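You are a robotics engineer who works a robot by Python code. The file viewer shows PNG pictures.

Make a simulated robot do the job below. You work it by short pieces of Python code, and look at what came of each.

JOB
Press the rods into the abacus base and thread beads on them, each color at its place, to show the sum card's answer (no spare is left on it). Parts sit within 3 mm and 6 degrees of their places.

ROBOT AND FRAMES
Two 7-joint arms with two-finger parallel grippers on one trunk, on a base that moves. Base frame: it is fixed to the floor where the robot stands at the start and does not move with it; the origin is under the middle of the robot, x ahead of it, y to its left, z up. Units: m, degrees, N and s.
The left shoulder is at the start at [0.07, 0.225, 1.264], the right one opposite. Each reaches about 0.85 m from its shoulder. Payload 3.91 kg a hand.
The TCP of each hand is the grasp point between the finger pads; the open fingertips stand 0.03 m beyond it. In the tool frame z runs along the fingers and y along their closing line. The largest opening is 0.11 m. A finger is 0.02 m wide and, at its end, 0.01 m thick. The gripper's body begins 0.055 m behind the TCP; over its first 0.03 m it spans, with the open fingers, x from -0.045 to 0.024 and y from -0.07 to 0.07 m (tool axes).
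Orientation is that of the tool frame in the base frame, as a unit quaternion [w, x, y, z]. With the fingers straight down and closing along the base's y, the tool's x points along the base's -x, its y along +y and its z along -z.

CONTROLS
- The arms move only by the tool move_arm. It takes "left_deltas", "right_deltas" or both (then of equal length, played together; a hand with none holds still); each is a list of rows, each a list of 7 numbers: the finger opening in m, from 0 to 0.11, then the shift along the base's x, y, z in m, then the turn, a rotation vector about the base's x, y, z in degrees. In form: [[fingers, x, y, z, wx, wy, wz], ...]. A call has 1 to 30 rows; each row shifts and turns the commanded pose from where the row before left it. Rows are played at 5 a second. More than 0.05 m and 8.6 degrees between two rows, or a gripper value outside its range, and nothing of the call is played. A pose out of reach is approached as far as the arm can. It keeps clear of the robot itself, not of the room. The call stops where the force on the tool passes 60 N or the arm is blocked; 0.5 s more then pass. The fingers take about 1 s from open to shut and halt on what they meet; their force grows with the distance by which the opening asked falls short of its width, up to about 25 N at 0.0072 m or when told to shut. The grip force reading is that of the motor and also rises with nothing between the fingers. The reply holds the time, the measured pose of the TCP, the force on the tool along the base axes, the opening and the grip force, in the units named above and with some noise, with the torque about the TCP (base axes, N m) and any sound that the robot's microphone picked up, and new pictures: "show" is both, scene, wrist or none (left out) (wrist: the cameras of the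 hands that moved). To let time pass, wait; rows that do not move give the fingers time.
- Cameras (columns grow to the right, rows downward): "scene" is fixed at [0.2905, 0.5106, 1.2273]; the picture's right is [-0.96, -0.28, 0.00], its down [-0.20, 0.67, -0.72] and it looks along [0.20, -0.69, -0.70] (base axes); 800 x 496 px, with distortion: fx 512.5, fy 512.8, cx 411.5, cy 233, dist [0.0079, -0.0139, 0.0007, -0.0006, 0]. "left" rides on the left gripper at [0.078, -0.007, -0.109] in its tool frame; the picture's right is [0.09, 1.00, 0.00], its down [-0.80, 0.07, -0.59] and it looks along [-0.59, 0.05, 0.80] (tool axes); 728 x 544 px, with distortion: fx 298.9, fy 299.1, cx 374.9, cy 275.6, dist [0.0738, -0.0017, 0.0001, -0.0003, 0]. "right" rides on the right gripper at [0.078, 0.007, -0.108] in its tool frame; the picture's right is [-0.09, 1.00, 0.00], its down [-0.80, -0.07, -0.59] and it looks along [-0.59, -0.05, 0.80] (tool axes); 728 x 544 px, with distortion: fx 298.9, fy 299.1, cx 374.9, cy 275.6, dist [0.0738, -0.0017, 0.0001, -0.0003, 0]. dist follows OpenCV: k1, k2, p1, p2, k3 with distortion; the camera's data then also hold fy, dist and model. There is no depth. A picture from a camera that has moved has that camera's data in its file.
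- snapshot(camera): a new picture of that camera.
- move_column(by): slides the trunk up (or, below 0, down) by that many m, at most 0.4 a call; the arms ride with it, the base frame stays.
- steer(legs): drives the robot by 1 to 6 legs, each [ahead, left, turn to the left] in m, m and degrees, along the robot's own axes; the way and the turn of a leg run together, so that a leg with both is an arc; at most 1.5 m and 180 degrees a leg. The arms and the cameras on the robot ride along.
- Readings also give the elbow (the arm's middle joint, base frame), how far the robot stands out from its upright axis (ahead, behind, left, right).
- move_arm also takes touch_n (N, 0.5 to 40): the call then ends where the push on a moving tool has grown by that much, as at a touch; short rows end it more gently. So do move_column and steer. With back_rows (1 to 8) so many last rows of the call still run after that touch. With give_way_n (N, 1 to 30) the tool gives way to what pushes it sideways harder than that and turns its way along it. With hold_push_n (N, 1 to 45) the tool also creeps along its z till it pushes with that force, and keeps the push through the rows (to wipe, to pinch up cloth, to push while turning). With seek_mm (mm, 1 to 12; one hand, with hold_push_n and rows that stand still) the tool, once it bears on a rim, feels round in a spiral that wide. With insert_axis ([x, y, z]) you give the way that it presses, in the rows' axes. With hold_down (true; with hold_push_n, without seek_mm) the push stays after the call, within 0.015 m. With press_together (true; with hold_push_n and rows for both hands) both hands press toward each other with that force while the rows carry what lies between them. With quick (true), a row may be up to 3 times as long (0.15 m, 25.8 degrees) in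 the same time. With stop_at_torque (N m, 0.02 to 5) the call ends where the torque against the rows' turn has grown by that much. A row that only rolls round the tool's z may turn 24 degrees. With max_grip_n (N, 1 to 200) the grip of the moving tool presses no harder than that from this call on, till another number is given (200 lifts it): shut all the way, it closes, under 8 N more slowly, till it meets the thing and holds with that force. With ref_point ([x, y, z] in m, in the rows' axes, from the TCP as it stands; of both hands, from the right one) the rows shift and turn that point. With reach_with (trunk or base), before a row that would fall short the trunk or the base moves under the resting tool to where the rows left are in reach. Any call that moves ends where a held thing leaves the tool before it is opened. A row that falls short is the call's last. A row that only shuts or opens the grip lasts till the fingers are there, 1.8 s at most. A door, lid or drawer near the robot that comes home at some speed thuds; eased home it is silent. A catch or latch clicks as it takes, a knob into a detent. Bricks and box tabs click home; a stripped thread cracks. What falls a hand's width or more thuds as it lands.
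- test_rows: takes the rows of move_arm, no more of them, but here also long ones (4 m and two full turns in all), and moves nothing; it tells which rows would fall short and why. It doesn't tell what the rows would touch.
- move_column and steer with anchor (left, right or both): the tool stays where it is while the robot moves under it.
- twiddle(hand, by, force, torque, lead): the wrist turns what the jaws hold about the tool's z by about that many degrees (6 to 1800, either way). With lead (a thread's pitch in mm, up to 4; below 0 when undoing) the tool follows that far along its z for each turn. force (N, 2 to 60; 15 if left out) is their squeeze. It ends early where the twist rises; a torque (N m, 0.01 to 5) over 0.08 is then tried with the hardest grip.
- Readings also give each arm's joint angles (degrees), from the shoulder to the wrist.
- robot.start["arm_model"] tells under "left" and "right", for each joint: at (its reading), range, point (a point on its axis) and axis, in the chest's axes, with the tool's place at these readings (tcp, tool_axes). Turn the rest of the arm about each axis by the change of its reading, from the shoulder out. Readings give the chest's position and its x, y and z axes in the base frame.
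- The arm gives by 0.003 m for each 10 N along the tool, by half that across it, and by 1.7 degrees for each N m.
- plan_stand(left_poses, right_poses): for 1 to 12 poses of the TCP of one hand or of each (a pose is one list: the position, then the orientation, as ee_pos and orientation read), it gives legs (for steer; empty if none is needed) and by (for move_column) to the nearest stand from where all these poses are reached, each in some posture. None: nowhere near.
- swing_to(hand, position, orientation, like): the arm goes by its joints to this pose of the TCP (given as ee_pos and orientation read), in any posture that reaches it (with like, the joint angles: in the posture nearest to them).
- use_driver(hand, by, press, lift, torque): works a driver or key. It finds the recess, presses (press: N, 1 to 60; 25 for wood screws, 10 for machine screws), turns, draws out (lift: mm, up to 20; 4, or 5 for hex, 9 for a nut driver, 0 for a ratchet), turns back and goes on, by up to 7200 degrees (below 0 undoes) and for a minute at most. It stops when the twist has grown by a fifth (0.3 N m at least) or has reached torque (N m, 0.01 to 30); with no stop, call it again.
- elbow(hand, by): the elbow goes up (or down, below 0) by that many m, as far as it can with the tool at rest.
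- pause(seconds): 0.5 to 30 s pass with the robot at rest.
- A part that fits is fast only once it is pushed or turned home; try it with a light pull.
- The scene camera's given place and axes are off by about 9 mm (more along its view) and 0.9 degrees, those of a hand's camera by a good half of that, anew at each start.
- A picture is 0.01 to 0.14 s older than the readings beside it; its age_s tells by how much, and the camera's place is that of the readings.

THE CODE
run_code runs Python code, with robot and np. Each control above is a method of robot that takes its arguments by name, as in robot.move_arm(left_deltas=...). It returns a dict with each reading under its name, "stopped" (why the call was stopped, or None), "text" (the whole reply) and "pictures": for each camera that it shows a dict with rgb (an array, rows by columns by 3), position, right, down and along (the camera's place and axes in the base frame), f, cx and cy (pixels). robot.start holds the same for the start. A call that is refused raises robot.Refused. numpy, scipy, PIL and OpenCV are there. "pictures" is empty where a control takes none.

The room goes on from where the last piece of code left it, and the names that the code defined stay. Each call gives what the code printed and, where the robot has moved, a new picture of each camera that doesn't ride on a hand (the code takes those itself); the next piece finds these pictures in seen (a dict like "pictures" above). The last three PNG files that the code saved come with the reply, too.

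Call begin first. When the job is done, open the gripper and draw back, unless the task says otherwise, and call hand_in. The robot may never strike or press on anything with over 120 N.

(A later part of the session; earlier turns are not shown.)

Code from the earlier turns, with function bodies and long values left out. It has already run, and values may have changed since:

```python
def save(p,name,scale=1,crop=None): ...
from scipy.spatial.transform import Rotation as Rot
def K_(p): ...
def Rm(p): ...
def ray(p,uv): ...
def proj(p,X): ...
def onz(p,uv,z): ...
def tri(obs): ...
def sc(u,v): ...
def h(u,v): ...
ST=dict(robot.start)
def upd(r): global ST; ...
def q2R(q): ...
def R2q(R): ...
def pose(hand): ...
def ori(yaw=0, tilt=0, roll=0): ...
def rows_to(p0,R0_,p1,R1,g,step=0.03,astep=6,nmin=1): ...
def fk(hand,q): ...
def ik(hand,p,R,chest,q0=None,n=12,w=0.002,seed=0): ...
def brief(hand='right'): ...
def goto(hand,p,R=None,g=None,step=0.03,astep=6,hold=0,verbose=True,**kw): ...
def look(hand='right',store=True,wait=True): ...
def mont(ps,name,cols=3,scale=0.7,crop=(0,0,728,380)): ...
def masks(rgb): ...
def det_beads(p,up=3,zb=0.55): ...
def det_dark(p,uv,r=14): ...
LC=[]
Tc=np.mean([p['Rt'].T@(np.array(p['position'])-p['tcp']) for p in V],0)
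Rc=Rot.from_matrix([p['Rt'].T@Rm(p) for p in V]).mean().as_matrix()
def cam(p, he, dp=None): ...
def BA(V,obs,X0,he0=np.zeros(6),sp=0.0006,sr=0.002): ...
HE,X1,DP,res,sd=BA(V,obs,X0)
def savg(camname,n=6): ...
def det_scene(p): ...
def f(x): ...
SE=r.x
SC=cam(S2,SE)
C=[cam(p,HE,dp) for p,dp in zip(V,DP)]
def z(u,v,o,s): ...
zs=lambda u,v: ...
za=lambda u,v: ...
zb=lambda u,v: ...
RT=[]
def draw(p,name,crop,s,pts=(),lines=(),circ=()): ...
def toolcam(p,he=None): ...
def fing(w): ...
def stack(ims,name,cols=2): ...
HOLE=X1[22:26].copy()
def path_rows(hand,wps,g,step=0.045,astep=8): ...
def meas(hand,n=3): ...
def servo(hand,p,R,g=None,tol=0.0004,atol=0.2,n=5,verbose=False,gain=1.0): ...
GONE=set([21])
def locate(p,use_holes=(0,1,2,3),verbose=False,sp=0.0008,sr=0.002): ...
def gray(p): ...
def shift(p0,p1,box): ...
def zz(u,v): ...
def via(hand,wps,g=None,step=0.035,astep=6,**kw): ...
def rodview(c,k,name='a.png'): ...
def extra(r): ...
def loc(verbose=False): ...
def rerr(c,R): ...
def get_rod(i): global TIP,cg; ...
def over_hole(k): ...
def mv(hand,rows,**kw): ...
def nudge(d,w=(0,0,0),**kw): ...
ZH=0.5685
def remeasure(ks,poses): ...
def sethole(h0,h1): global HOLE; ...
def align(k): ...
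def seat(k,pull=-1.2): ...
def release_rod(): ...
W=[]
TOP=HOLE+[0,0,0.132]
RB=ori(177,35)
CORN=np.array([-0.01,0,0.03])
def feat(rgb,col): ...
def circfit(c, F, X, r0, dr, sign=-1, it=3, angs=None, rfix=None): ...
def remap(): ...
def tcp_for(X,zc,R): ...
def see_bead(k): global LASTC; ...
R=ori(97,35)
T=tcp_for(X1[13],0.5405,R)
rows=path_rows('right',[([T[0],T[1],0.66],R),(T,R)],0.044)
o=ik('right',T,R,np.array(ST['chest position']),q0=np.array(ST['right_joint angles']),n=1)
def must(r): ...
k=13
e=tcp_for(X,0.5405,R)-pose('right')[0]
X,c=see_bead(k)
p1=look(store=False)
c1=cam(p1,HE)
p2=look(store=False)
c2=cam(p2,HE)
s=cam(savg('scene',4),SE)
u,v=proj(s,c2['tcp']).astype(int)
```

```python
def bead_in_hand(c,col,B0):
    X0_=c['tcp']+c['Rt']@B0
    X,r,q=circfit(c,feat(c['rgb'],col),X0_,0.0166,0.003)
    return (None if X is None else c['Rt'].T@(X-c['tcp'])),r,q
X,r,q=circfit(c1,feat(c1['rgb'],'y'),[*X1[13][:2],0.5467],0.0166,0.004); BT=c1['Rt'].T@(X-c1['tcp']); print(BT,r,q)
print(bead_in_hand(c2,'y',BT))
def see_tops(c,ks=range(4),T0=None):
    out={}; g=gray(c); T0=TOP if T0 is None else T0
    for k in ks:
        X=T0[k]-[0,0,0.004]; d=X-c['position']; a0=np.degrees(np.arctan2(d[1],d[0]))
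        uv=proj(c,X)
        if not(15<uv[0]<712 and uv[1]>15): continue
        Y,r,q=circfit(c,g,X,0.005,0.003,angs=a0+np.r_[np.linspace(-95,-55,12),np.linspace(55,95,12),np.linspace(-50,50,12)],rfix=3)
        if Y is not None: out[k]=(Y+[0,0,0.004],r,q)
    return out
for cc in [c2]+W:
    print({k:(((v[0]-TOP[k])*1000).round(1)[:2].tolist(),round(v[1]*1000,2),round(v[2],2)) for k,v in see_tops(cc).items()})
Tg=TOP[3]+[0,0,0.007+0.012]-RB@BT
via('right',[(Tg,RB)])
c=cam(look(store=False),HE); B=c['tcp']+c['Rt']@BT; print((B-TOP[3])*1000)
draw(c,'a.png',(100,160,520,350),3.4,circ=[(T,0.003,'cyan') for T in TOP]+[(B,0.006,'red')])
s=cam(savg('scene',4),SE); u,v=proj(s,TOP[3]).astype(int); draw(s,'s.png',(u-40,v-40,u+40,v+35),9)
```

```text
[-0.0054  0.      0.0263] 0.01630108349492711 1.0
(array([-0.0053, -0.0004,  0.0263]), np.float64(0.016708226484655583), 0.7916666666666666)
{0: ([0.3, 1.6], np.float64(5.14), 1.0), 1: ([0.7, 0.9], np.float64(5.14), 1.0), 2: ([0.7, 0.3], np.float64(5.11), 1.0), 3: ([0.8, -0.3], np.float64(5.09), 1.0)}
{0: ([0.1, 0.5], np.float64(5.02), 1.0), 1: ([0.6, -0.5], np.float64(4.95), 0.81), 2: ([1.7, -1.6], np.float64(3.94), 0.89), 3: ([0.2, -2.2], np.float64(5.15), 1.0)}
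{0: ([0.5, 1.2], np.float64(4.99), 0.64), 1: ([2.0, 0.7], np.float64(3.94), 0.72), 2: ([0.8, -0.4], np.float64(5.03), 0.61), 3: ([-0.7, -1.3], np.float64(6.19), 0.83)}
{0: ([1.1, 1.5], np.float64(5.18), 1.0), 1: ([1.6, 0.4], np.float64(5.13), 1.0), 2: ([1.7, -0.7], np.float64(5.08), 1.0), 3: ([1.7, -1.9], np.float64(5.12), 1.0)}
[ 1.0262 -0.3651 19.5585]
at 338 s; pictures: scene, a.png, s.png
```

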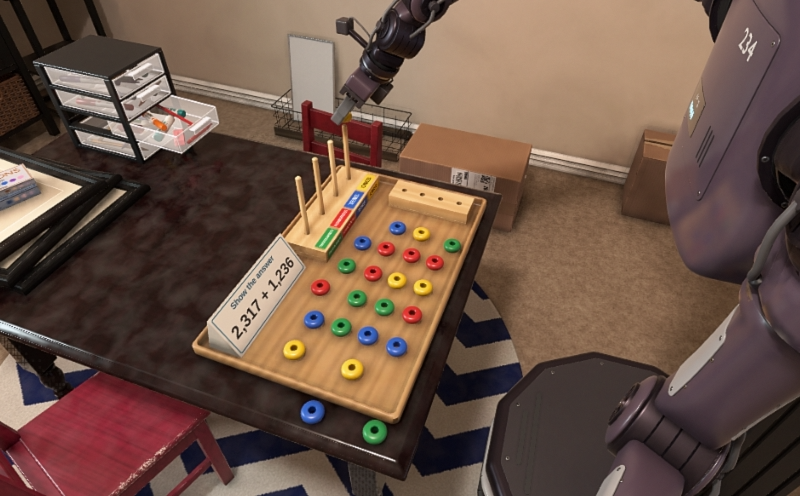

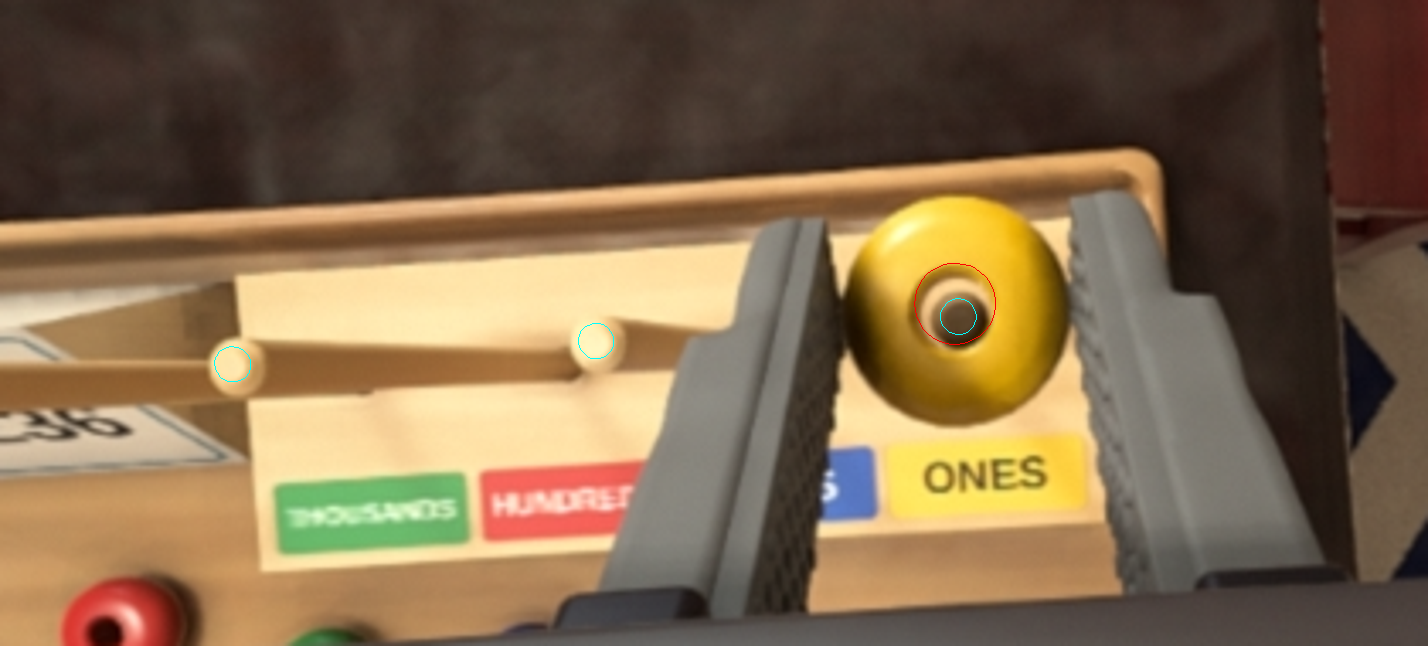

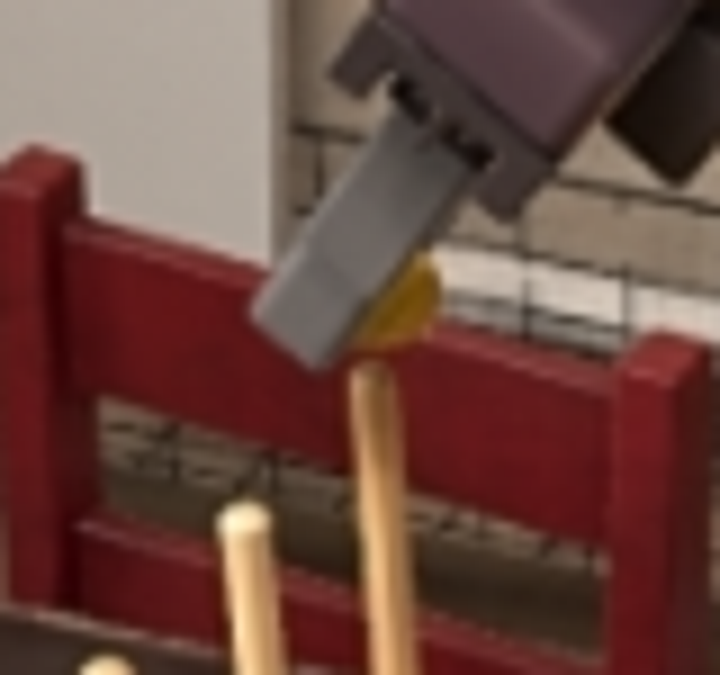

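```python
def see_through(k,col,show=None):
    c=cam(look(store=False),HE)
    B,rb,qb=bead_in_hand(c,col,BT); Bw=c['tcp']+c['Rt']@(B if (B is not None and qb>0.5) else BT)
    g=gray(c); best=None
    for sg in (1,-1):
        X,r,q=circfit(c,g,TOP[k],0.003,0.0022,sign=sg,rfix=4)
        if X is not None and (best is None or q>best[2]): best=(X,r,q,sg)
    X=best[0]
    im=draw(c,None,(335,205,430,300),5,circ=[(X,best[1],'cyan'),(Bw,0.0167,'red')],pts=[([Bw[0],Bw[1],TOP[k][2]],'red')])
    print('  top-TOP',((X-TOP[k])*1000).round(1)[:2],'r',round(best[1]*1000,2),'q',round(best[2],2),best[3],'| bead',None if B is None else ((B-BT)*1000).round(1),round(qb,2),'| err',((X-Bw)*1000).round(1))
    return X-Bw,best[2],im,c
ims=[]
e,q,im,c=see_through(3,'y'); ims.append(im)
must(nudge([e[0]*.7,e[1]*.7,e[2]+0.011],touch_n=3))
for n in range(3):
    e,q,im,c=see_through(3,'y'); ims.append(im)
    if np.hypot(*e[:2])<0.001: break
    nudge([e[0],e[1],0])
stack(ims,'a.png',cols=3)
```

```text
top-TOP [-0.5 -0.1] r 4.79 q 1.0 1 | bead [-1.  -0.  -0.7] 0.83 | err [ -0.3   0.3 -19.6]
  top-TOP [-1.2 -0.7] r 4.68 q 1.0 1 | bead [-1.9 -0.1 -1.3] 0.82 | err [ -0.6  -0.1 -12.7]
at 341 s; pictures: scene, a.png
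```

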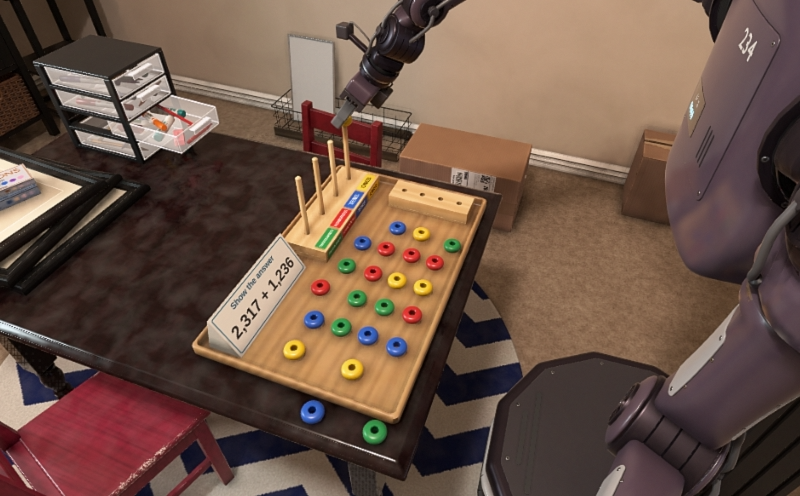

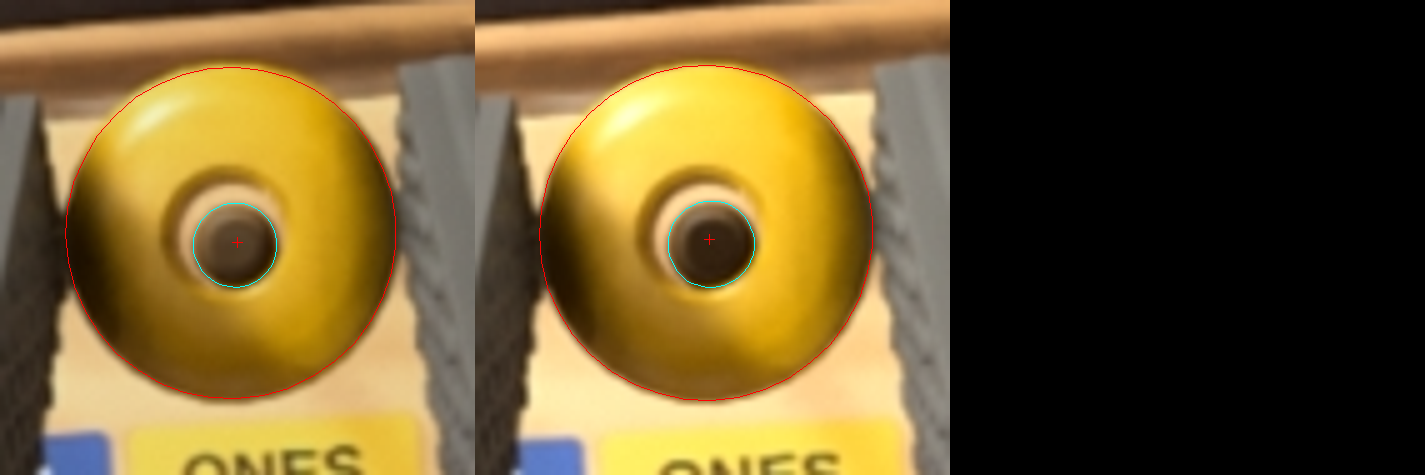

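```python
def fuse(p):
    # one pose from the two readings (hand and camera), with the fixed calibrated mount
    R2=Rm(p)@Rc.T; Rf=Rot.from_matrix([p['Rt'],R2]).mean().as_matrix()
    P=(p['tcp']+np.array(p['position'])-R2@Tc)/2
    q=dict(p); q['tcp']=P; q['Rt']=Rf; q['position']=P+Rf@Tc; q['right'],q['down'],q['along']=(Rf@Rc).T
    return cam(q,HE)
cc=fuse(p1); X,r,q=circfit(cc,feat(cc['rgb'],'y'),[*X1[13][:2],0.5467],0.0166,0.004); BT=cc['Rt'].T@(X-cc['tcp']); print(BT)
def bz(): P,Q=pose('right'); return P+Q@BT
ims=[]
for n in range(5):
    r=mv('right',[[0,0,0,-0.003,0,0,0]]*2,touch_n=3); print(((bz()-TOP[3])*1000).round(1),ST['right_contact_force'],ST['right_torque'],r['stopped'])
    ims.append(draw(fuse(look(store=False)),None,(335,205,430,300),4))
    if r['stopped']: break
stack(ims,'a.png',cols=3)
```

```text
[-0.0062 -0.      0.026 ]
[ 1.3 -0.3  6.3] [-0.4, -1.0, 0.0] [0.0, 0.04, 0.04] None
[1.4 0.4 1.2] [0.0, -0.2, -0.7] [0.01, -0.03, 0.01] None
[ 0.1  0.3 -5. ] [-0.8, -2.1, 1.2] [-0.09, -0.02, -0.04] None
[ 1.1  0.3 -6.8] [0.3, -0.8, -2.0] [-0.04, 0.01, 0.01] stopped in row 2 (right hand): the force on the tool changed by as much as was asked; the commanded pose now lies on the row's line, as far along as the tool got
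at 347 s; pictures: scene, a.png
```

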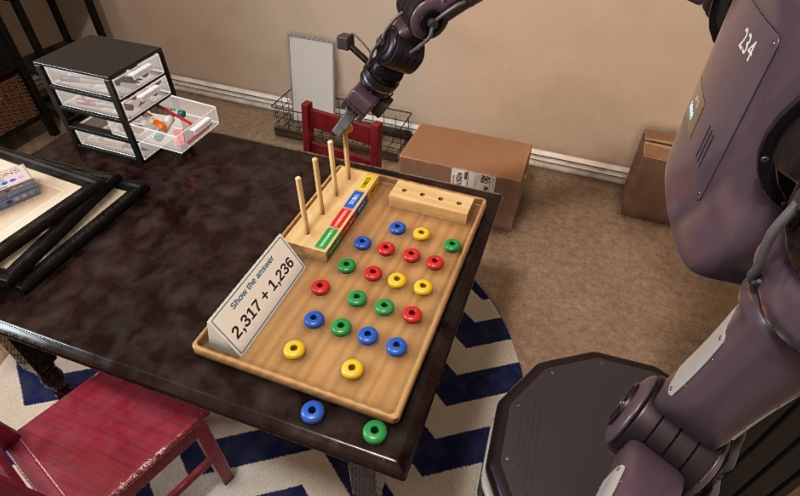

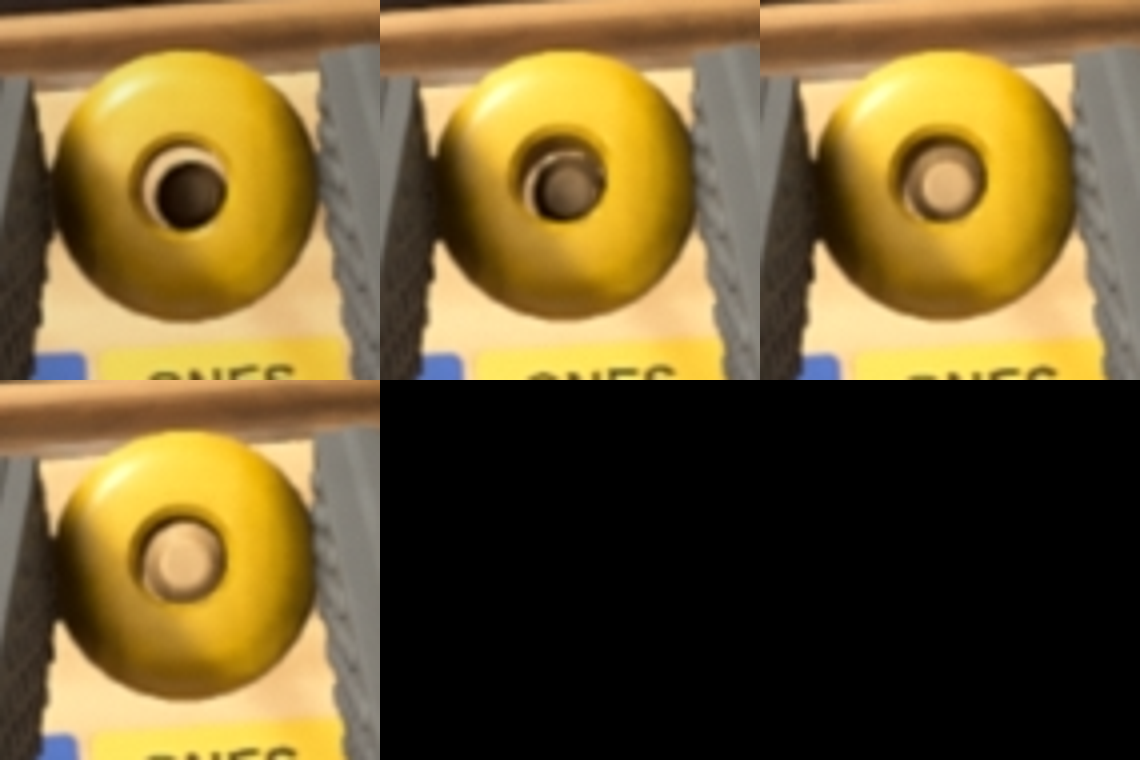

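```python
r=mv('right',[[0,0,0,0,0,0,0]]*4,max_grip_n=5); print(brief())
ims=[]
for n in range(6):
    r=mv('right',[[0,0,0,-0.003,0,0,0]]*3,touch_n=4); f1=ST['right_contact_force']
    p=look(store=False); print(((bz()-TOP[3])*1000).round(1),f1,ST['right_contact_force'],ST['right_torque'],ST['right_finger_force'],r['stopped'])
    ims.append(draw(fuse(p),None,(335,205,430,300),4))
    if r['stopped']: break
stack(ims,'a.png',cols=3)
```

```text
t=347.6 p=[ 0.6505 -0.3016  0.718 ] z=[ 0.5771 -0.0329 -0.816 ] F=[0.8, -2.0, -2.1] T=[-0.08, -0.04, -0.03] w=0.0321 ff=5.5 j=[96.5, 47.7, -121.8, 83.9, -36.0, -15.3, -52.4] stop=None
[  1.1  -0.6 -15.1] [-0.4, -1.8, 0.6] [-0.2, -3.1, 0.8] [-0.07, 0.0, -0.03] 5.7 None
[  0.5   0.2 -25. ] [-0.9, -1.6, 1.3] [-1.3, -1.3, 0.1] [-0.01, 0.0, -0.01] 5.6 None
[  0.4   0.1 -32.3] [-1.9, -0.7, 0.0] [-1.6, -0.2, 0.6] [0.02, 0.04, -0.01] 5.2 None
[  2.4   1.  -42.2] [-1.9, -0.1, 0.4] [-1.1, 0.2, -0.1] [0.0, 0.01, -0.01] 5.3 None
[  1.1   1.3 -50.2] [-1.2, -0.1, 0.7] [-0.9, -2.1, 0.2] [-0.03, 0.03, -0.04] 5.7 None
[  0.5   0.2 -61.7] [-1.2, -2.9, 0.8] [-1.8, -2.6, 0.8] [-0.08, 0.04, -0.01] 5.7 None
at 356 s; pictures: scene, a.png
```

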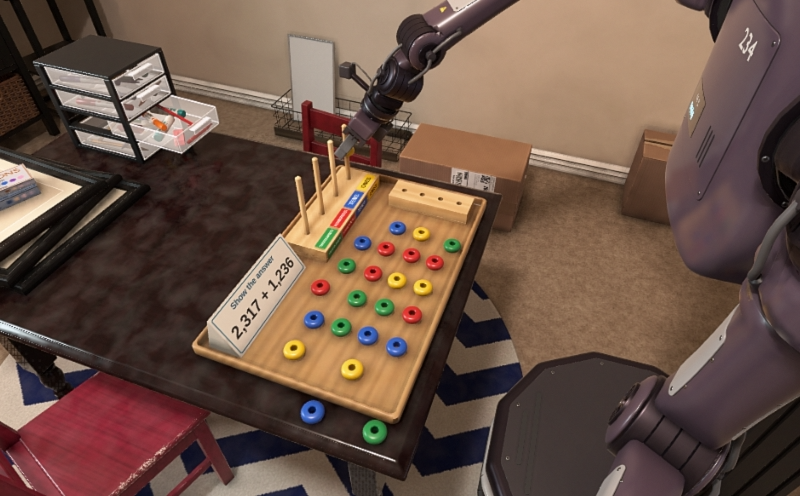

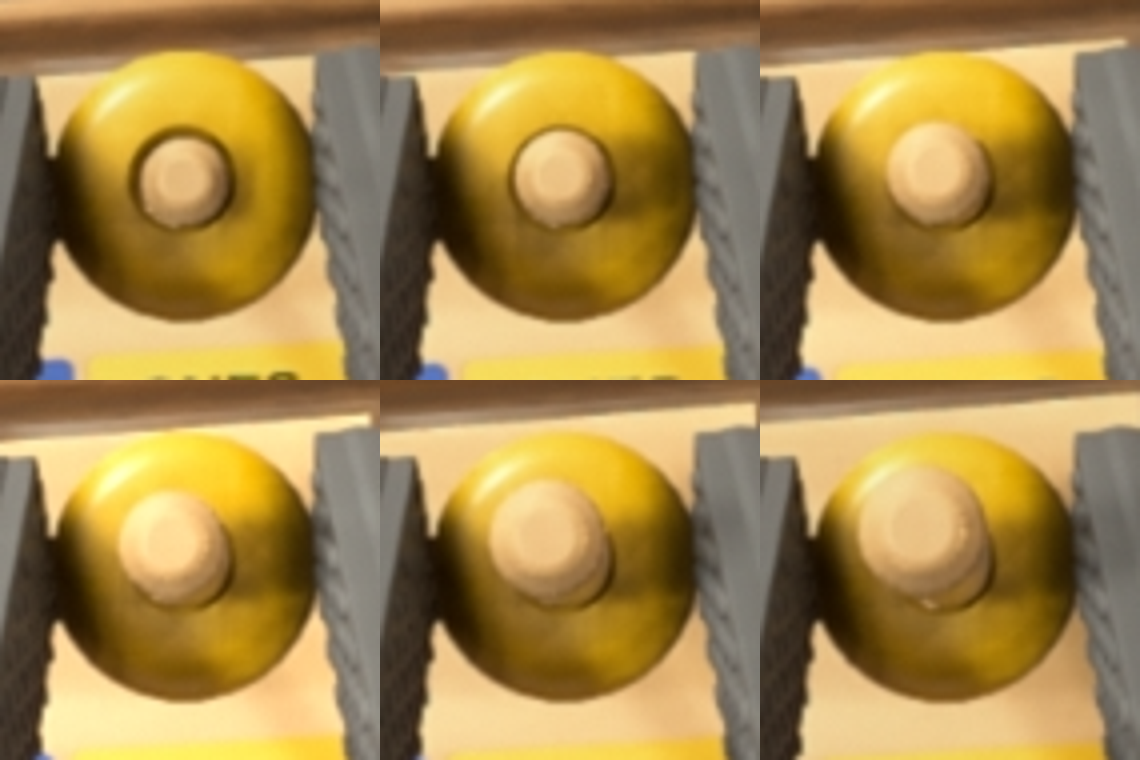

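```python
def slide_to(zt,k,verbose=True):
    for n in range(30):
        dz=zt-bz()[2]
        if dz>-0.0012: return True
        F=np.array(ST['right_contact_force'][:2]); s=np.where(np.abs(F)>0.9,F*0.0003,0).clip(-0.001,0.001)
        d=max(dz,-0.012); m=int(np.ceil(-d/0.004))
        r=mv('right',[[0,float(s[0]/m),float(s[1]/m),float(d/m),0,0,0]]*m+[[0,0,0,0,0,0,0]]*2,touch_n=4)
        if verbose: print('   ',((bz()-TOP[k])*1000).round(1),ST['right_contact_force'],'STOP' if r['stopped'] else '')
        if r['stopped']: return False
    return False
ok=slide_to(ZH+0.0075+0.003,3); print(ok,brief())
p=look(store=False); save(p,'a.png',1.2)
s=cam(savg('scene',4),SE); u,v=proj(s,HOLE[3]).astype(int); draw(s,'s.png',(u-45,v-85,u+65,v+25),8)
```

```text
[  0.8  -0.  -72.5] [0.9, -1.0, -0.2] 
    [  0.2   0.2 -86.2] [0.3, -0.6, 0.9] 
    [  0.5  -1.  -97.3] [-0.3, 0.2, 0.2] 
    [   0.4   -1.1 -109.3] [0.5, -0.6, 0.1] 
    [   1.5   -0.7 -120.8] [-0.2, -0.5, 0.5] 
True t=362.6 p=[ 0.6527 -0.3031  0.6045] z=[ 0.5767 -0.031  -0.8164] F=[-0.2, -0.5, 0.5] T=[0.03, -0.02, -0.02] w=0.0321 ff=5.5 j=[81.2, 40.3, -123.1, 70.3, -22.3, -15.2, -55.4] stop=None
at 363 s; pictures: scene, a.png, s.png
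```

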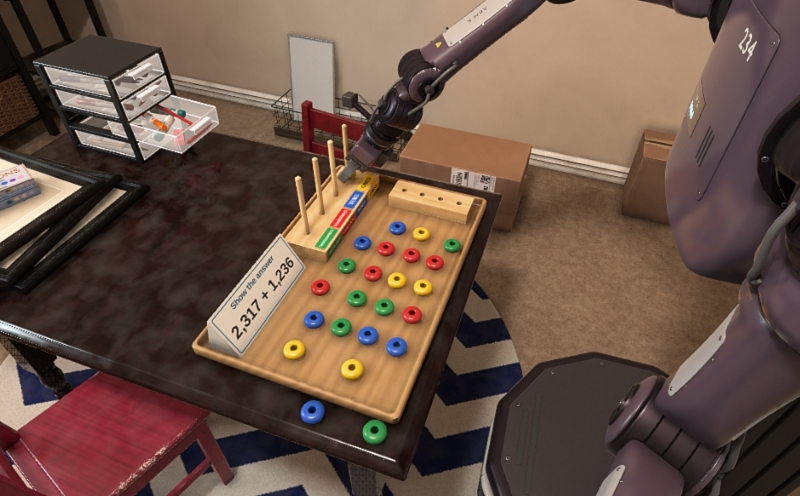

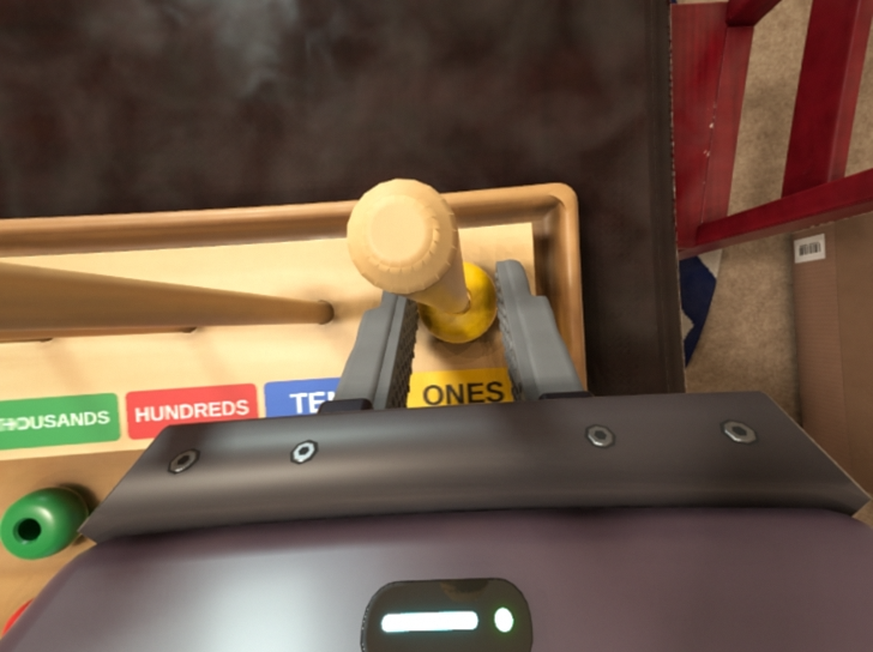

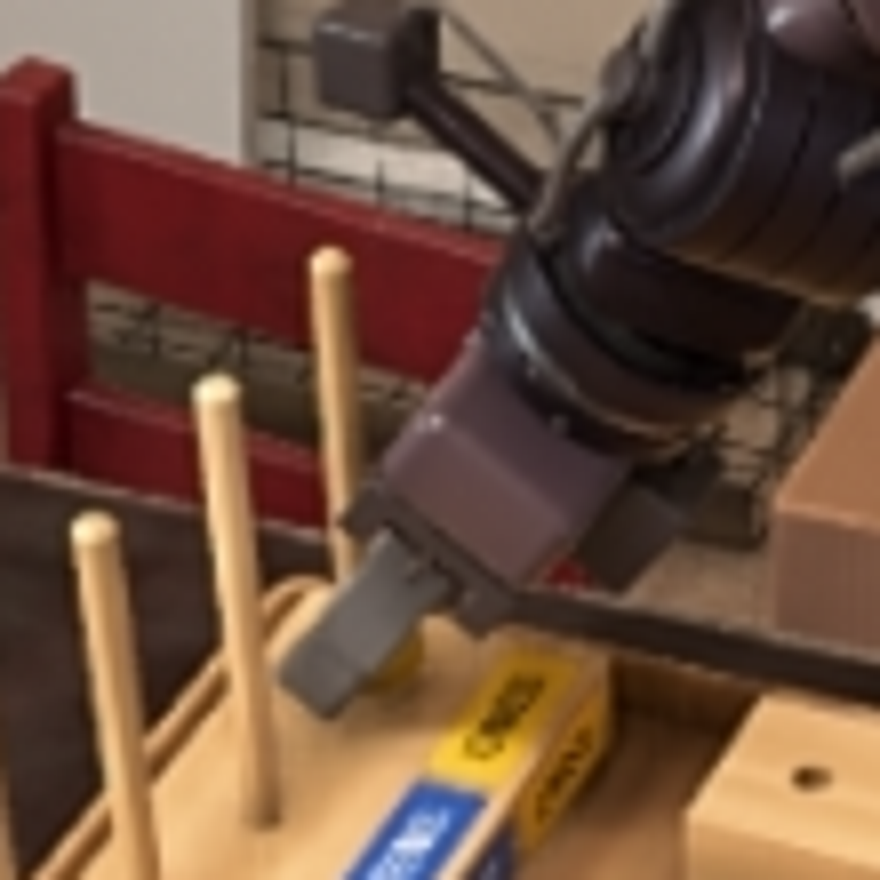

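```python
NST=[0,0,0,0]; TH=0.015
def let_go():
    mv('right',[[0.038,0,0,0,0,0,0],[0.044,0,0,0,0,0,0],[0.044,0,0,0,0,0,0],[0.044,0,0,0,0,0,0]])
    must(mv('right',[[0.044,0,0,0.008,0,0,0]]*2+[[0.044,-0.011,0.0006,0.008,0,0,0]]*3,touch_n=4))
    P=pose('right')[0]; via('right',[([0.57,P[1]+0.004,max(0.70,P[2])],RB)],g=0.046)
def see_bead(k):
    global LASTC
    c=fuse(look(store=False)); LASTC=c
    X,r,q=circfit(c,feat(c['rgb'],LC[k]),[*X1[k][:2],0.5467],0.0165,0.006)
    assert X is not None and q>0.5 and abs(r-0.0165)<0.0013,('bead not seen',X,r,q)
    return X,c
def pick(k,R=None):
    global BT,CP
    R=RB if R is None else R; g=0.046; ZC=0.5412
    T=tcp_for(X1[k],ZC,R); P=pose('right')[0]
    via('right',[([T[0],T[1],0.68],R),(T+[0,0,0.035],R)],g=g)
    X,c=see_bead(k); e=tcp_for(X,ZC,R)+[0,0,0.018]-c['tcp']; must(nudge(e*[.7,.7,1],rerr(c,R),touch_n=3.5))
    X,c=see_bead(k); e=tcp_for(X,ZC,R)+[0,0,0.005]-c['tcp']; must(nudge(e*[.6,.6,1],touch_n=3.5))
    for n in range(3):
        X,c=see_bead(k); e=tcp_for(X,ZC,R)-c['tcp']
        if abs(e[0])<0.0016 and abs(e[1])<0.003: break
        nudge([e[0],e[1],0])
    # down to the floor by touch, then a hair up
    for n in range(4):
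        r=mv('right',[[g,0,0,-0.0015,0,0,0]]*3,touch_n=2.5); P,Q=pose('right'); zc=(P+Q@CORN)[2]
        if r['stopped'] or ST['right_contact_force'][2]>2.5 or zc<0.5408: break
    assert zc<0.5425,('stopped high',zc)
    if zc<0.5405: mv('right',[[g,0,0,0.001,0,0,0]])
    X,c=see_bead(k); print(' pick',k,'corner z',round(zc,4),'bead in tool',((c['Rt'].T@(X-c['tcp']))*1000).round(1))
    mv('right',[[0.038,0,0,0,0,0,0]]*2)
    mv('right',[[0.0,0,0,0,0,0,0]]*3,max_grip_n=10)
    c=fuse(look(store=False)); CP=c
    assert 0.029<ST['right_grip_width']<0.036,('grip',brief())
    X,r,q=circfit(c,feat(c['rgb'],LC[k]),[*X[:2],0.5467],0.0166,0.004); BT=c['Rt'].T@(X-c['tcp']); GONE.add(k)
    print('  held w',ST['right_grip_width'],'ff',ST['right_finger_force'],'BT',(BT*1000).round(1),round(q,2))
    must(mv('right',[[0.0,0,0,0.01,0,0,0]]*2,touch_n=5))
def update_tops(c,verbose=True):
    global TOP,HOLE
    out={}; g=gray(c)
    for k in range(4):
        X=TOP[k]-[0,0,0.0015]; d=X-c['position']; a0=np.degrees(np.arctan2(d[1],d[0])); uv=proj(c,X)
        if not(15<uv[0]<712 and uv[1]>15): continue
        Y,r,q=circfit(c,g,X,0.005,0.004,angs=a0+np.r_[np.linspace(-95,-55,12),np.linspace(55,95,12),np.linspace(-50,50,12)],rfix=3)
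        if Y is not None and q>0.85 and abs(r-0.0051)<0.0004: out[k]=Y[:2]
    assert len(out)>=3,('rod tops not seen',out)
    ks=np.array(list(out)); Pp=np.array(list(out.values())); A=np.polyfit(ks,Pp,1); u=A[0]/np.linalg.norm(A[0]); m=Pp.mean(0)
    new=np.array([[*(m+u*0.0619*(k-ks.mean())),TOP[k][2]] for k in range(4)])
    if verbose: print('  tops moved',((new-TOP)[[0,3],:2]*1000).round(1).tolist(),'n',len(out),'pitch',round(np.linalg.norm(A[0])*1000,1))
    TOP=new; HOLE=TOP-[0,0,0.132]
def carry(k,col):
    P,Q=pose('right'); y=np.clip(TOP[k][1],-0.26,-0.16)
    via('right',[([min(P[0],0.575),P[1],0.66],Q),([0.575,y,0.745],RB)])
    c=fuse(look(store=False)); update_tops(c)
    B,rb,qb=bead_in_hand(c,col,BT); print('  carried',((B-BT)*1000).round(1),round(qb,2),ST['right_grip_width'])
    assert qb>0.5 and np.linalg.norm(B-BT)<0.002
    Tg=TOP[k]+[0,0,0.02]-RB@BT
    via('right',[(Tg-[0.04,0,0],RB),(Tg,RB)])
def see_through(k,col):
    c=fuse(look(store=False))
    B,rb,qb=bead_in_hand(c,col,BT); assert qb>0.5,'bead lost'
    Bw=c['tcp']+c['Rt']@B; g=gray(c); best=None
    for r0,sg in ((0.0048,1),(0.003,1)):
        X,r,q=circfit(c,g,TOP[k],r0,0.0016,sign=sg,rfix=10)
        if X is not None and abs(r-r0)<0.0005 and (best is None or q>best[2]): best=(X,r,q,sg)
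    seen_=best is not None and best[2]>0.5
    X=best[0] if seen_ else TOP[k]
    im=draw(c,None,(340,212,422,294),3.5,circ=[(X,best[1] if seen_ else 0.001,'cyan'),(Bw,0.0167,'white')],pts=[([Bw[0],Bw[1],TOP[k][2]],'red')])
    print('  top-TOP',((X-TOP[k])*1000).round(1)[:2],'r,q',(round(best[1]*1000,1),round(best[2],2)) if best else None,'| err',((X-Bw)*1000).round(1))
    return X-Bw,seen_,im,c
def centre(k,col,ims):
    e,q,im,c=see_through(k,col); ims.append(im)
    must(nudge([e[0]*.6,e[1]*.6,e[2]+0.012],touch_n=3))
    for n in range(5):
        e,q,im,c=see_through(k,col)
        if np.hypot(*e[:2])<0.0011: break
        nudge([e[0],e[1],0])
    ims.append(im)
    return np.hypot(*e[:2])
let_go(); NST[3]=1
ims=[]; pick(19); ims.append(draw(CP,None,(340,212,422,294),3.5)); carry(3,'y'); print(centre(3,'y',ims)); stack(ims,'a.png',cols=3)
```

```text
pick 19 corner z 0.5398 bead in tool [-4.8 -1.3 25.6]
  held w 0.0348 ff 9.3 BT [-5.6 -0.7 25.5] 0.75
  tops moved [[-1.2, 0.4], [-0.3, 0.2]] n 4 pitch 61.8
  carried [0.5 0.8 0.4] 0.97 0.0348
  top-TOP [1.5 0.4] r,q (np.float64(3.3), 0.68) | err [ -2.    0.9 -19.9]
  top-TOP [-0.1 -0.6] r,q (np.float64(4.7), 1.0) | err [ -0.5  -0.4 -11.4]
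0.000690976162133038
at 388 s; pictures: scene, a.png
```

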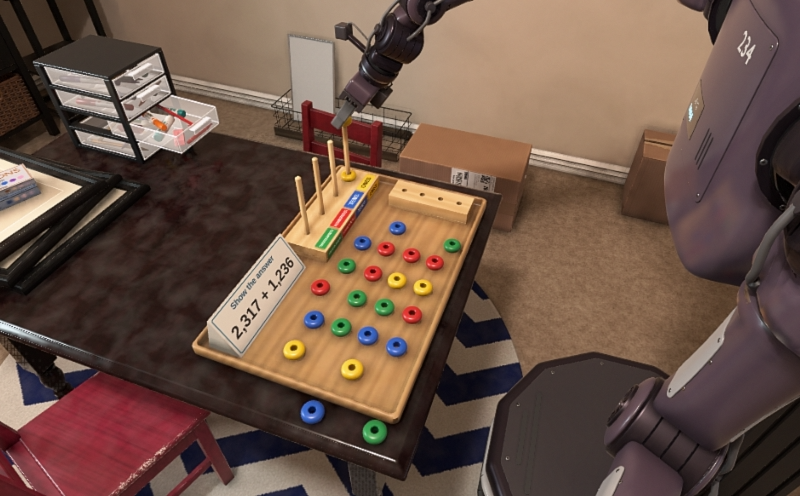

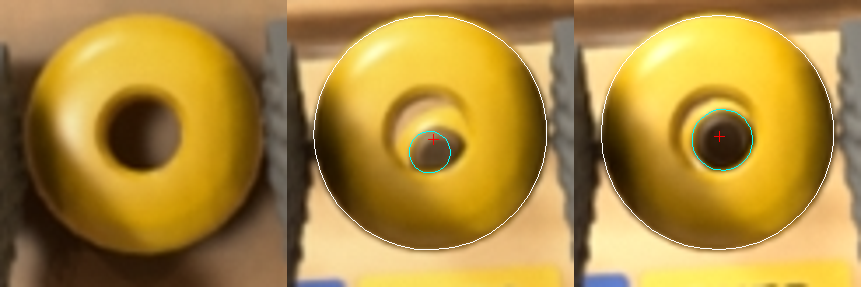

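```python
def enter(k,col,ims):
    for attempt in range(4):
        stopped=False
        for n in range(8):
            F=np.array(ST['right_contact_force'][:2]); s=np.where(np.abs(F)>1.2,F*0.0002,0).clip(-0.0006,0.0006) if n else np.zeros(2)
            r=mv('right',[[0,float(s[0]),float(s[1]),-0.003,0,0,0],[0,0,0,-0.003,0,0,0]],touch_n=3.5)
            d=bz()[2]-TOP[k][2]
            if r['stopped'] or ST['right_contact_force'][2]>3: stopped=True; break
            if d<-0.002: break
        print('  enter',round(d*1000,1),ST['right_contact_force'],'STOP' if stopped else '')
        if d<0.002:
            mv('right',[[0,0,0,0,0,0,0]]*3,max_grip_n=5); return True
        nudge([0,0,TOP[k][2]+0.012-bz()[2]])
        for n in range(4):
            e,q,im,c=see_through(k,col); 
            if np.hypot(*e[:2])<0.0009: break
            nudge([e[0],e[1],0])
        ims.append(im)
    return False
def lower(k,probe=False):
    zt=ZH+TH*(NST[k]+0.5)+0.003
    for a in range(4):
        ok=slide_to(zt,k,verbose=False)
        print('  slide',ok,'above rest mm',round((bz()[2]-zt+0.003)*1000,1),ST['right_contact_force'])
        if ok or bz()[2]<zt+0.003: break
    else: raise Exception('bead sticks')
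    if probe:
        for n in range(6):
            r=mv('right',[[0,0,0,-0.001,0,0,0]]*2,touch_n=2); print('   ',round(bz()[2]-ZH,4),ST['right_contact_force'],r['stopped'])
            if r['stopped'] or ST['right_contact_force'][2]>2: break
ims=[]
assert enter(3,'y',ims)
lower(3,probe=True)
let_go(); NST[3]+=1
s=cam(savg('scene',4),SE); draw(s,'s.png',(285,115,385,245),7,circ=[(HOLE[3]+[0,0,TH*(i+.5)],0.017,'white') for i in range(2)])
```

```text
enter -6.1 [-0.4, 0.1, 0.8] 
  slide True above rest mm 1.5 [0.5, 0.3, -0.2]
    0.0226 [1.0, 0.2, -0.7] None
    0.0225 [0.4, -0.4, 1.4] None
    0.0225 [0.4, -0.4, -0.2] stopped in row 2 (right hand): the force on the tool changed by as much as was asked; the commanded pose now lies on the row's line, as far along as the tool got
at 409 s; pictures: scene, s.png
```

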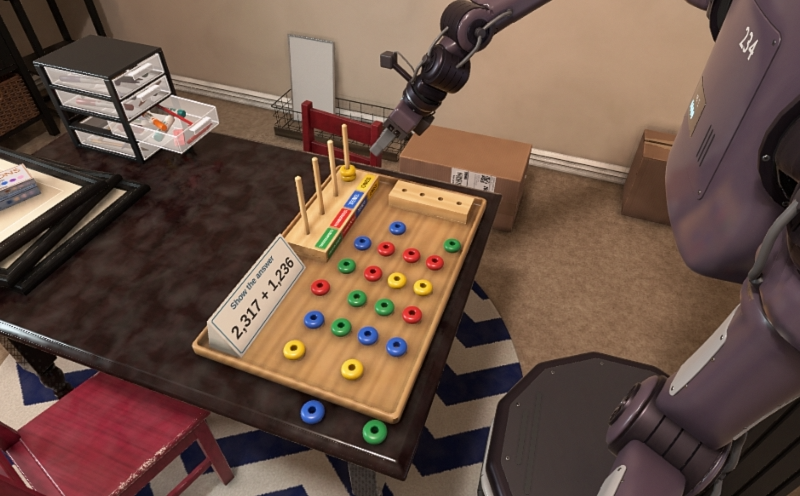

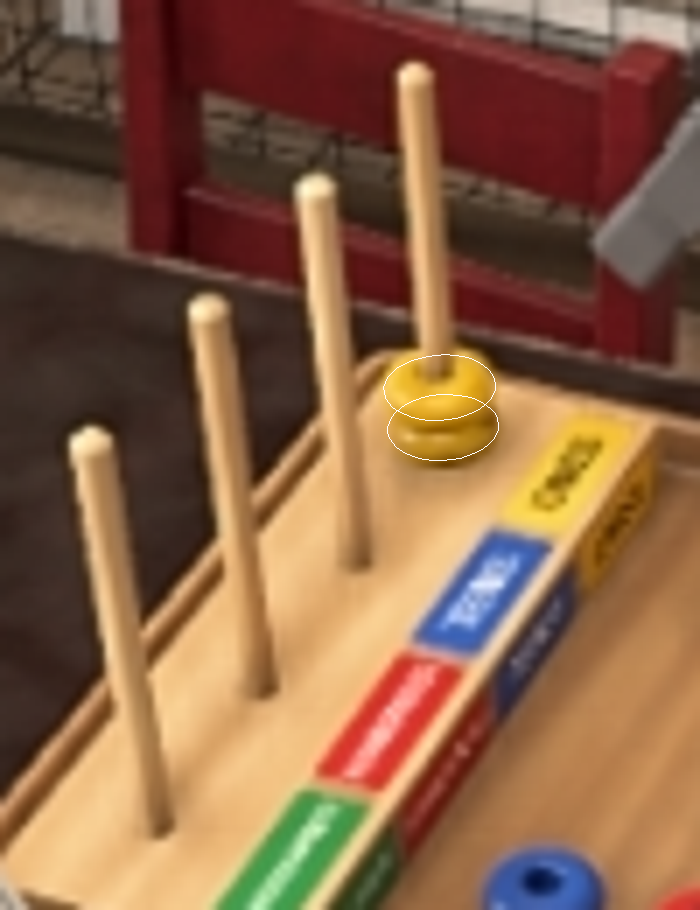

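```python
ROD={'g':0,'r':1,'b':2,'y':3}
def do(j,ims,R=None):
    col=LC[j]; k=ROD[col]
    pick(j,R); carry(k,col)
    err=centre(k,col,ims); assert err<0.0018,('not centred',err)
    assert enter(k,col,ims),'did not enter'
    lower(k); let_go(); NST[k]+=1; print('done',j,col,NST,ST['clock'])
def status(name='s.png'):
    s=cam(savg('scene',3),SE); draw(s,name,(280,115,480,310),4.5,pts=[(T,'cyan') for T in TOP]); return s
ims=[]
try:
    do(20,ims); do(7,ims)
finally:
    if ims: stack(ims,'a.png',cols=4)
    status()
```

```text
pick 20 corner z 0.5395 bead in tool [-5.9 -0.8 26.2]
  held w 0.0341 ff 8.9 BT [-6.6 -0.8 25.7] 0.81
  tops moved [[1.0, 0.0], [0.7, 0.0]] n 4 pitch 62.0
  carried [0.3 0.8 0.2] 1.0 0.0341
  top-TOP [-0.  -1.3] r,q (np.float64(4.6), 0.92) | err [ -0.8   1.  -22.1]
  top-TOP [-0.4 -1.5] r,q (np.float64(4.8), 0.94) | err [ -0.3   0.7 -12.2]
  enter -7.3 [0.4, 1.2, -0.2] 
  slide True above rest mm 4.0 [0.0, -1.0, 0.2]
done 20 y [0, 0, 0, 3] 446.2
 pick 7 corner z 0.5408 bead in tool [-5.2 -0.2 26.2]
  held w 0.0344 ff 9.7 BT [-4.9 -0.4 25.4] 0.76
  tops moved [[0.0, -0.9], [0.0, -0.9]] n 4 pitch 61.8
  carried [0.3 0.4 0.2] 0.89 0.0344
  top-TOP [0.7 1.1] r,q (np.float64(4.3), 0.78) | err [ -1.3  -0.2 -22.5]
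  top-TOP [0.2 0.4] r,q (np.float64(4.5), 0.93) | err [ -1.5   0.2 -11. ]
  top-TOP [0.4 0.4] r,q (np.float64(4.7), 1.0) | err [ -1.   -0.1 -10.8]
  enter -7.8 [-0.4, -1.5, -1.0] 
  slide True above rest mm 2.2 [0.3, -0.6, -0.5]
done 7 b [0, 0, 1, 3] 486.1
at 486 s; pictures: scene, a.png, s.png
```

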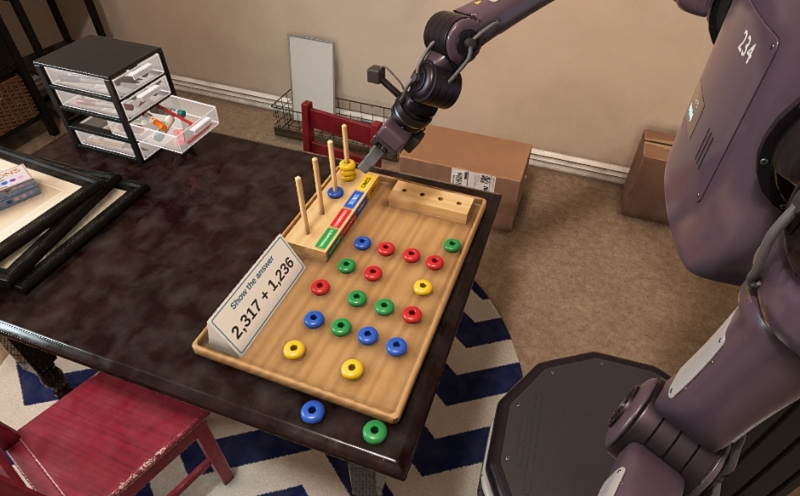

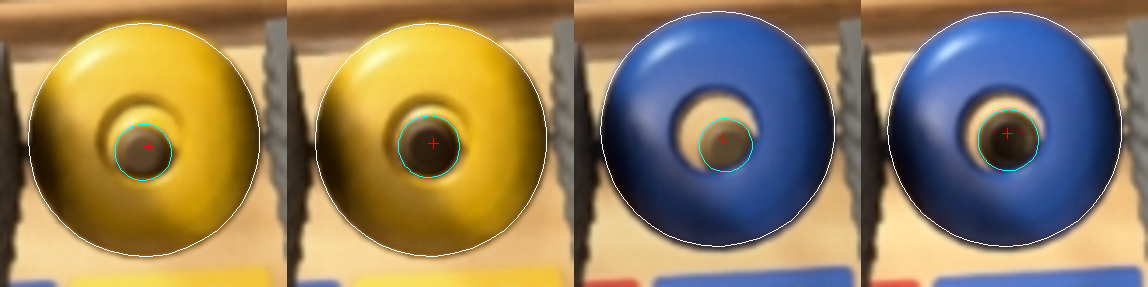

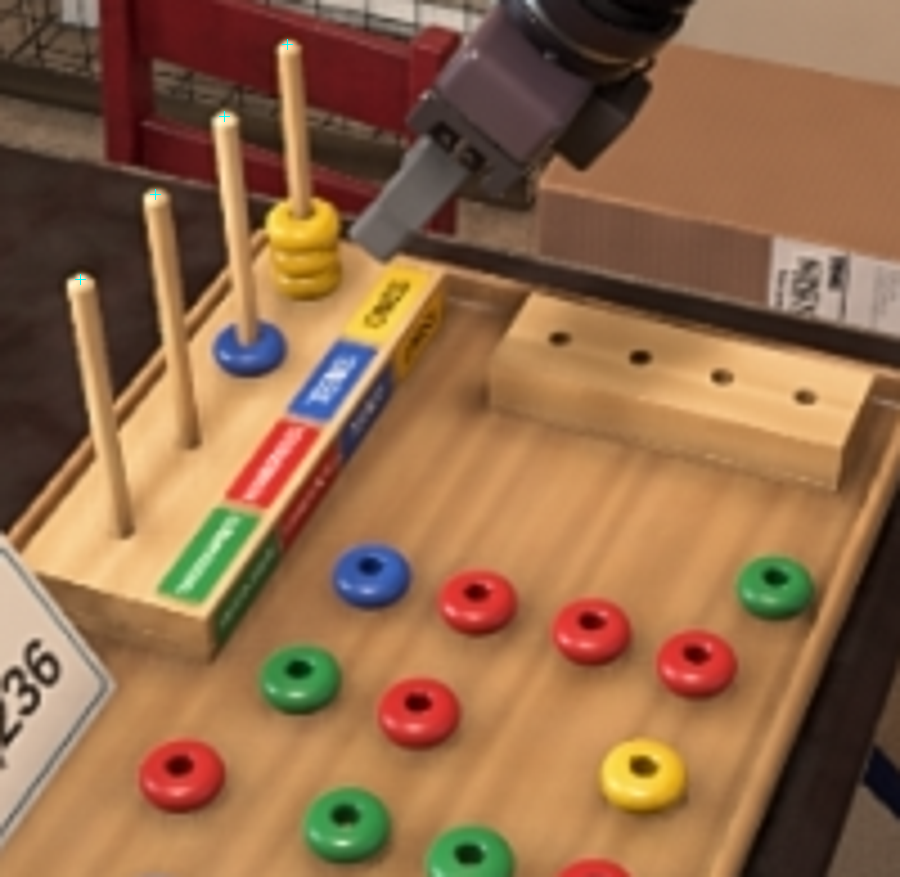

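```python
ims=[]
try:
    do(8,ims); do(9,ims)
finally:
    if ims: stack(ims,'a.png',cols=4)
    status()
```

```text
pick 8 corner z 0.5406 bead in tool [-6.2 -0.1 25.2]
  held w 0.0346 ff 9.0 BT [-6.  -0.3 25. ] 0.81
  tops moved [[-0.6, -0.1], [-0.6, -0.1]] n 4 pitch 61.8
  carried [0.3 0.4 0.2] 0.81 0.0346
  top-TOP [0.6 0.3] r,q (np.float64(3.0), 0.64) | err [ -3.   -1.7 -18.6]
  top-TOP [0.7 0.7] r,q (np.float64(4.8), 0.6) | err [ -0.7  -0.4 -15.5]
  enter -4.7 [0.0, 0.1, -0.6] 
  slide True above rest mm 2.7 [0.4, -0.3, 1.0]
done 8 b [0, 0, 2, 3] 523.0
 pick 9 corner z 0.5406 bead in tool [-6.3  0.2 25.1]
  held w 0.0346 ff 9.5 BT [-6.4 -0.4 24.8] 0.86
  tops moved [[0.2, 1.0], [0.4, 1.0]] n 4 pitch 62.0
  carried [0.2 0.5 0.2] 0.83 0.0346
  top-TOP [-0.3 -0.7] r,q (np.float64(3.0), 0.71) | err [ -2.1  -1.5 -19.2]
  top-TOP [-0.  -0.4] r,q (np.float64(4.8), 0.9) | err [ -0.2  -0.6 -11.5]
  enter -8.2 [-0.3, 0.8, -0.1] 
  slide True above rest mm 3.5 [0.0, 0.4, -1.1]
done 9 b [0, 0, 3, 3] 559.3
at 559 s; pictures: scene, a.png, s.png
```

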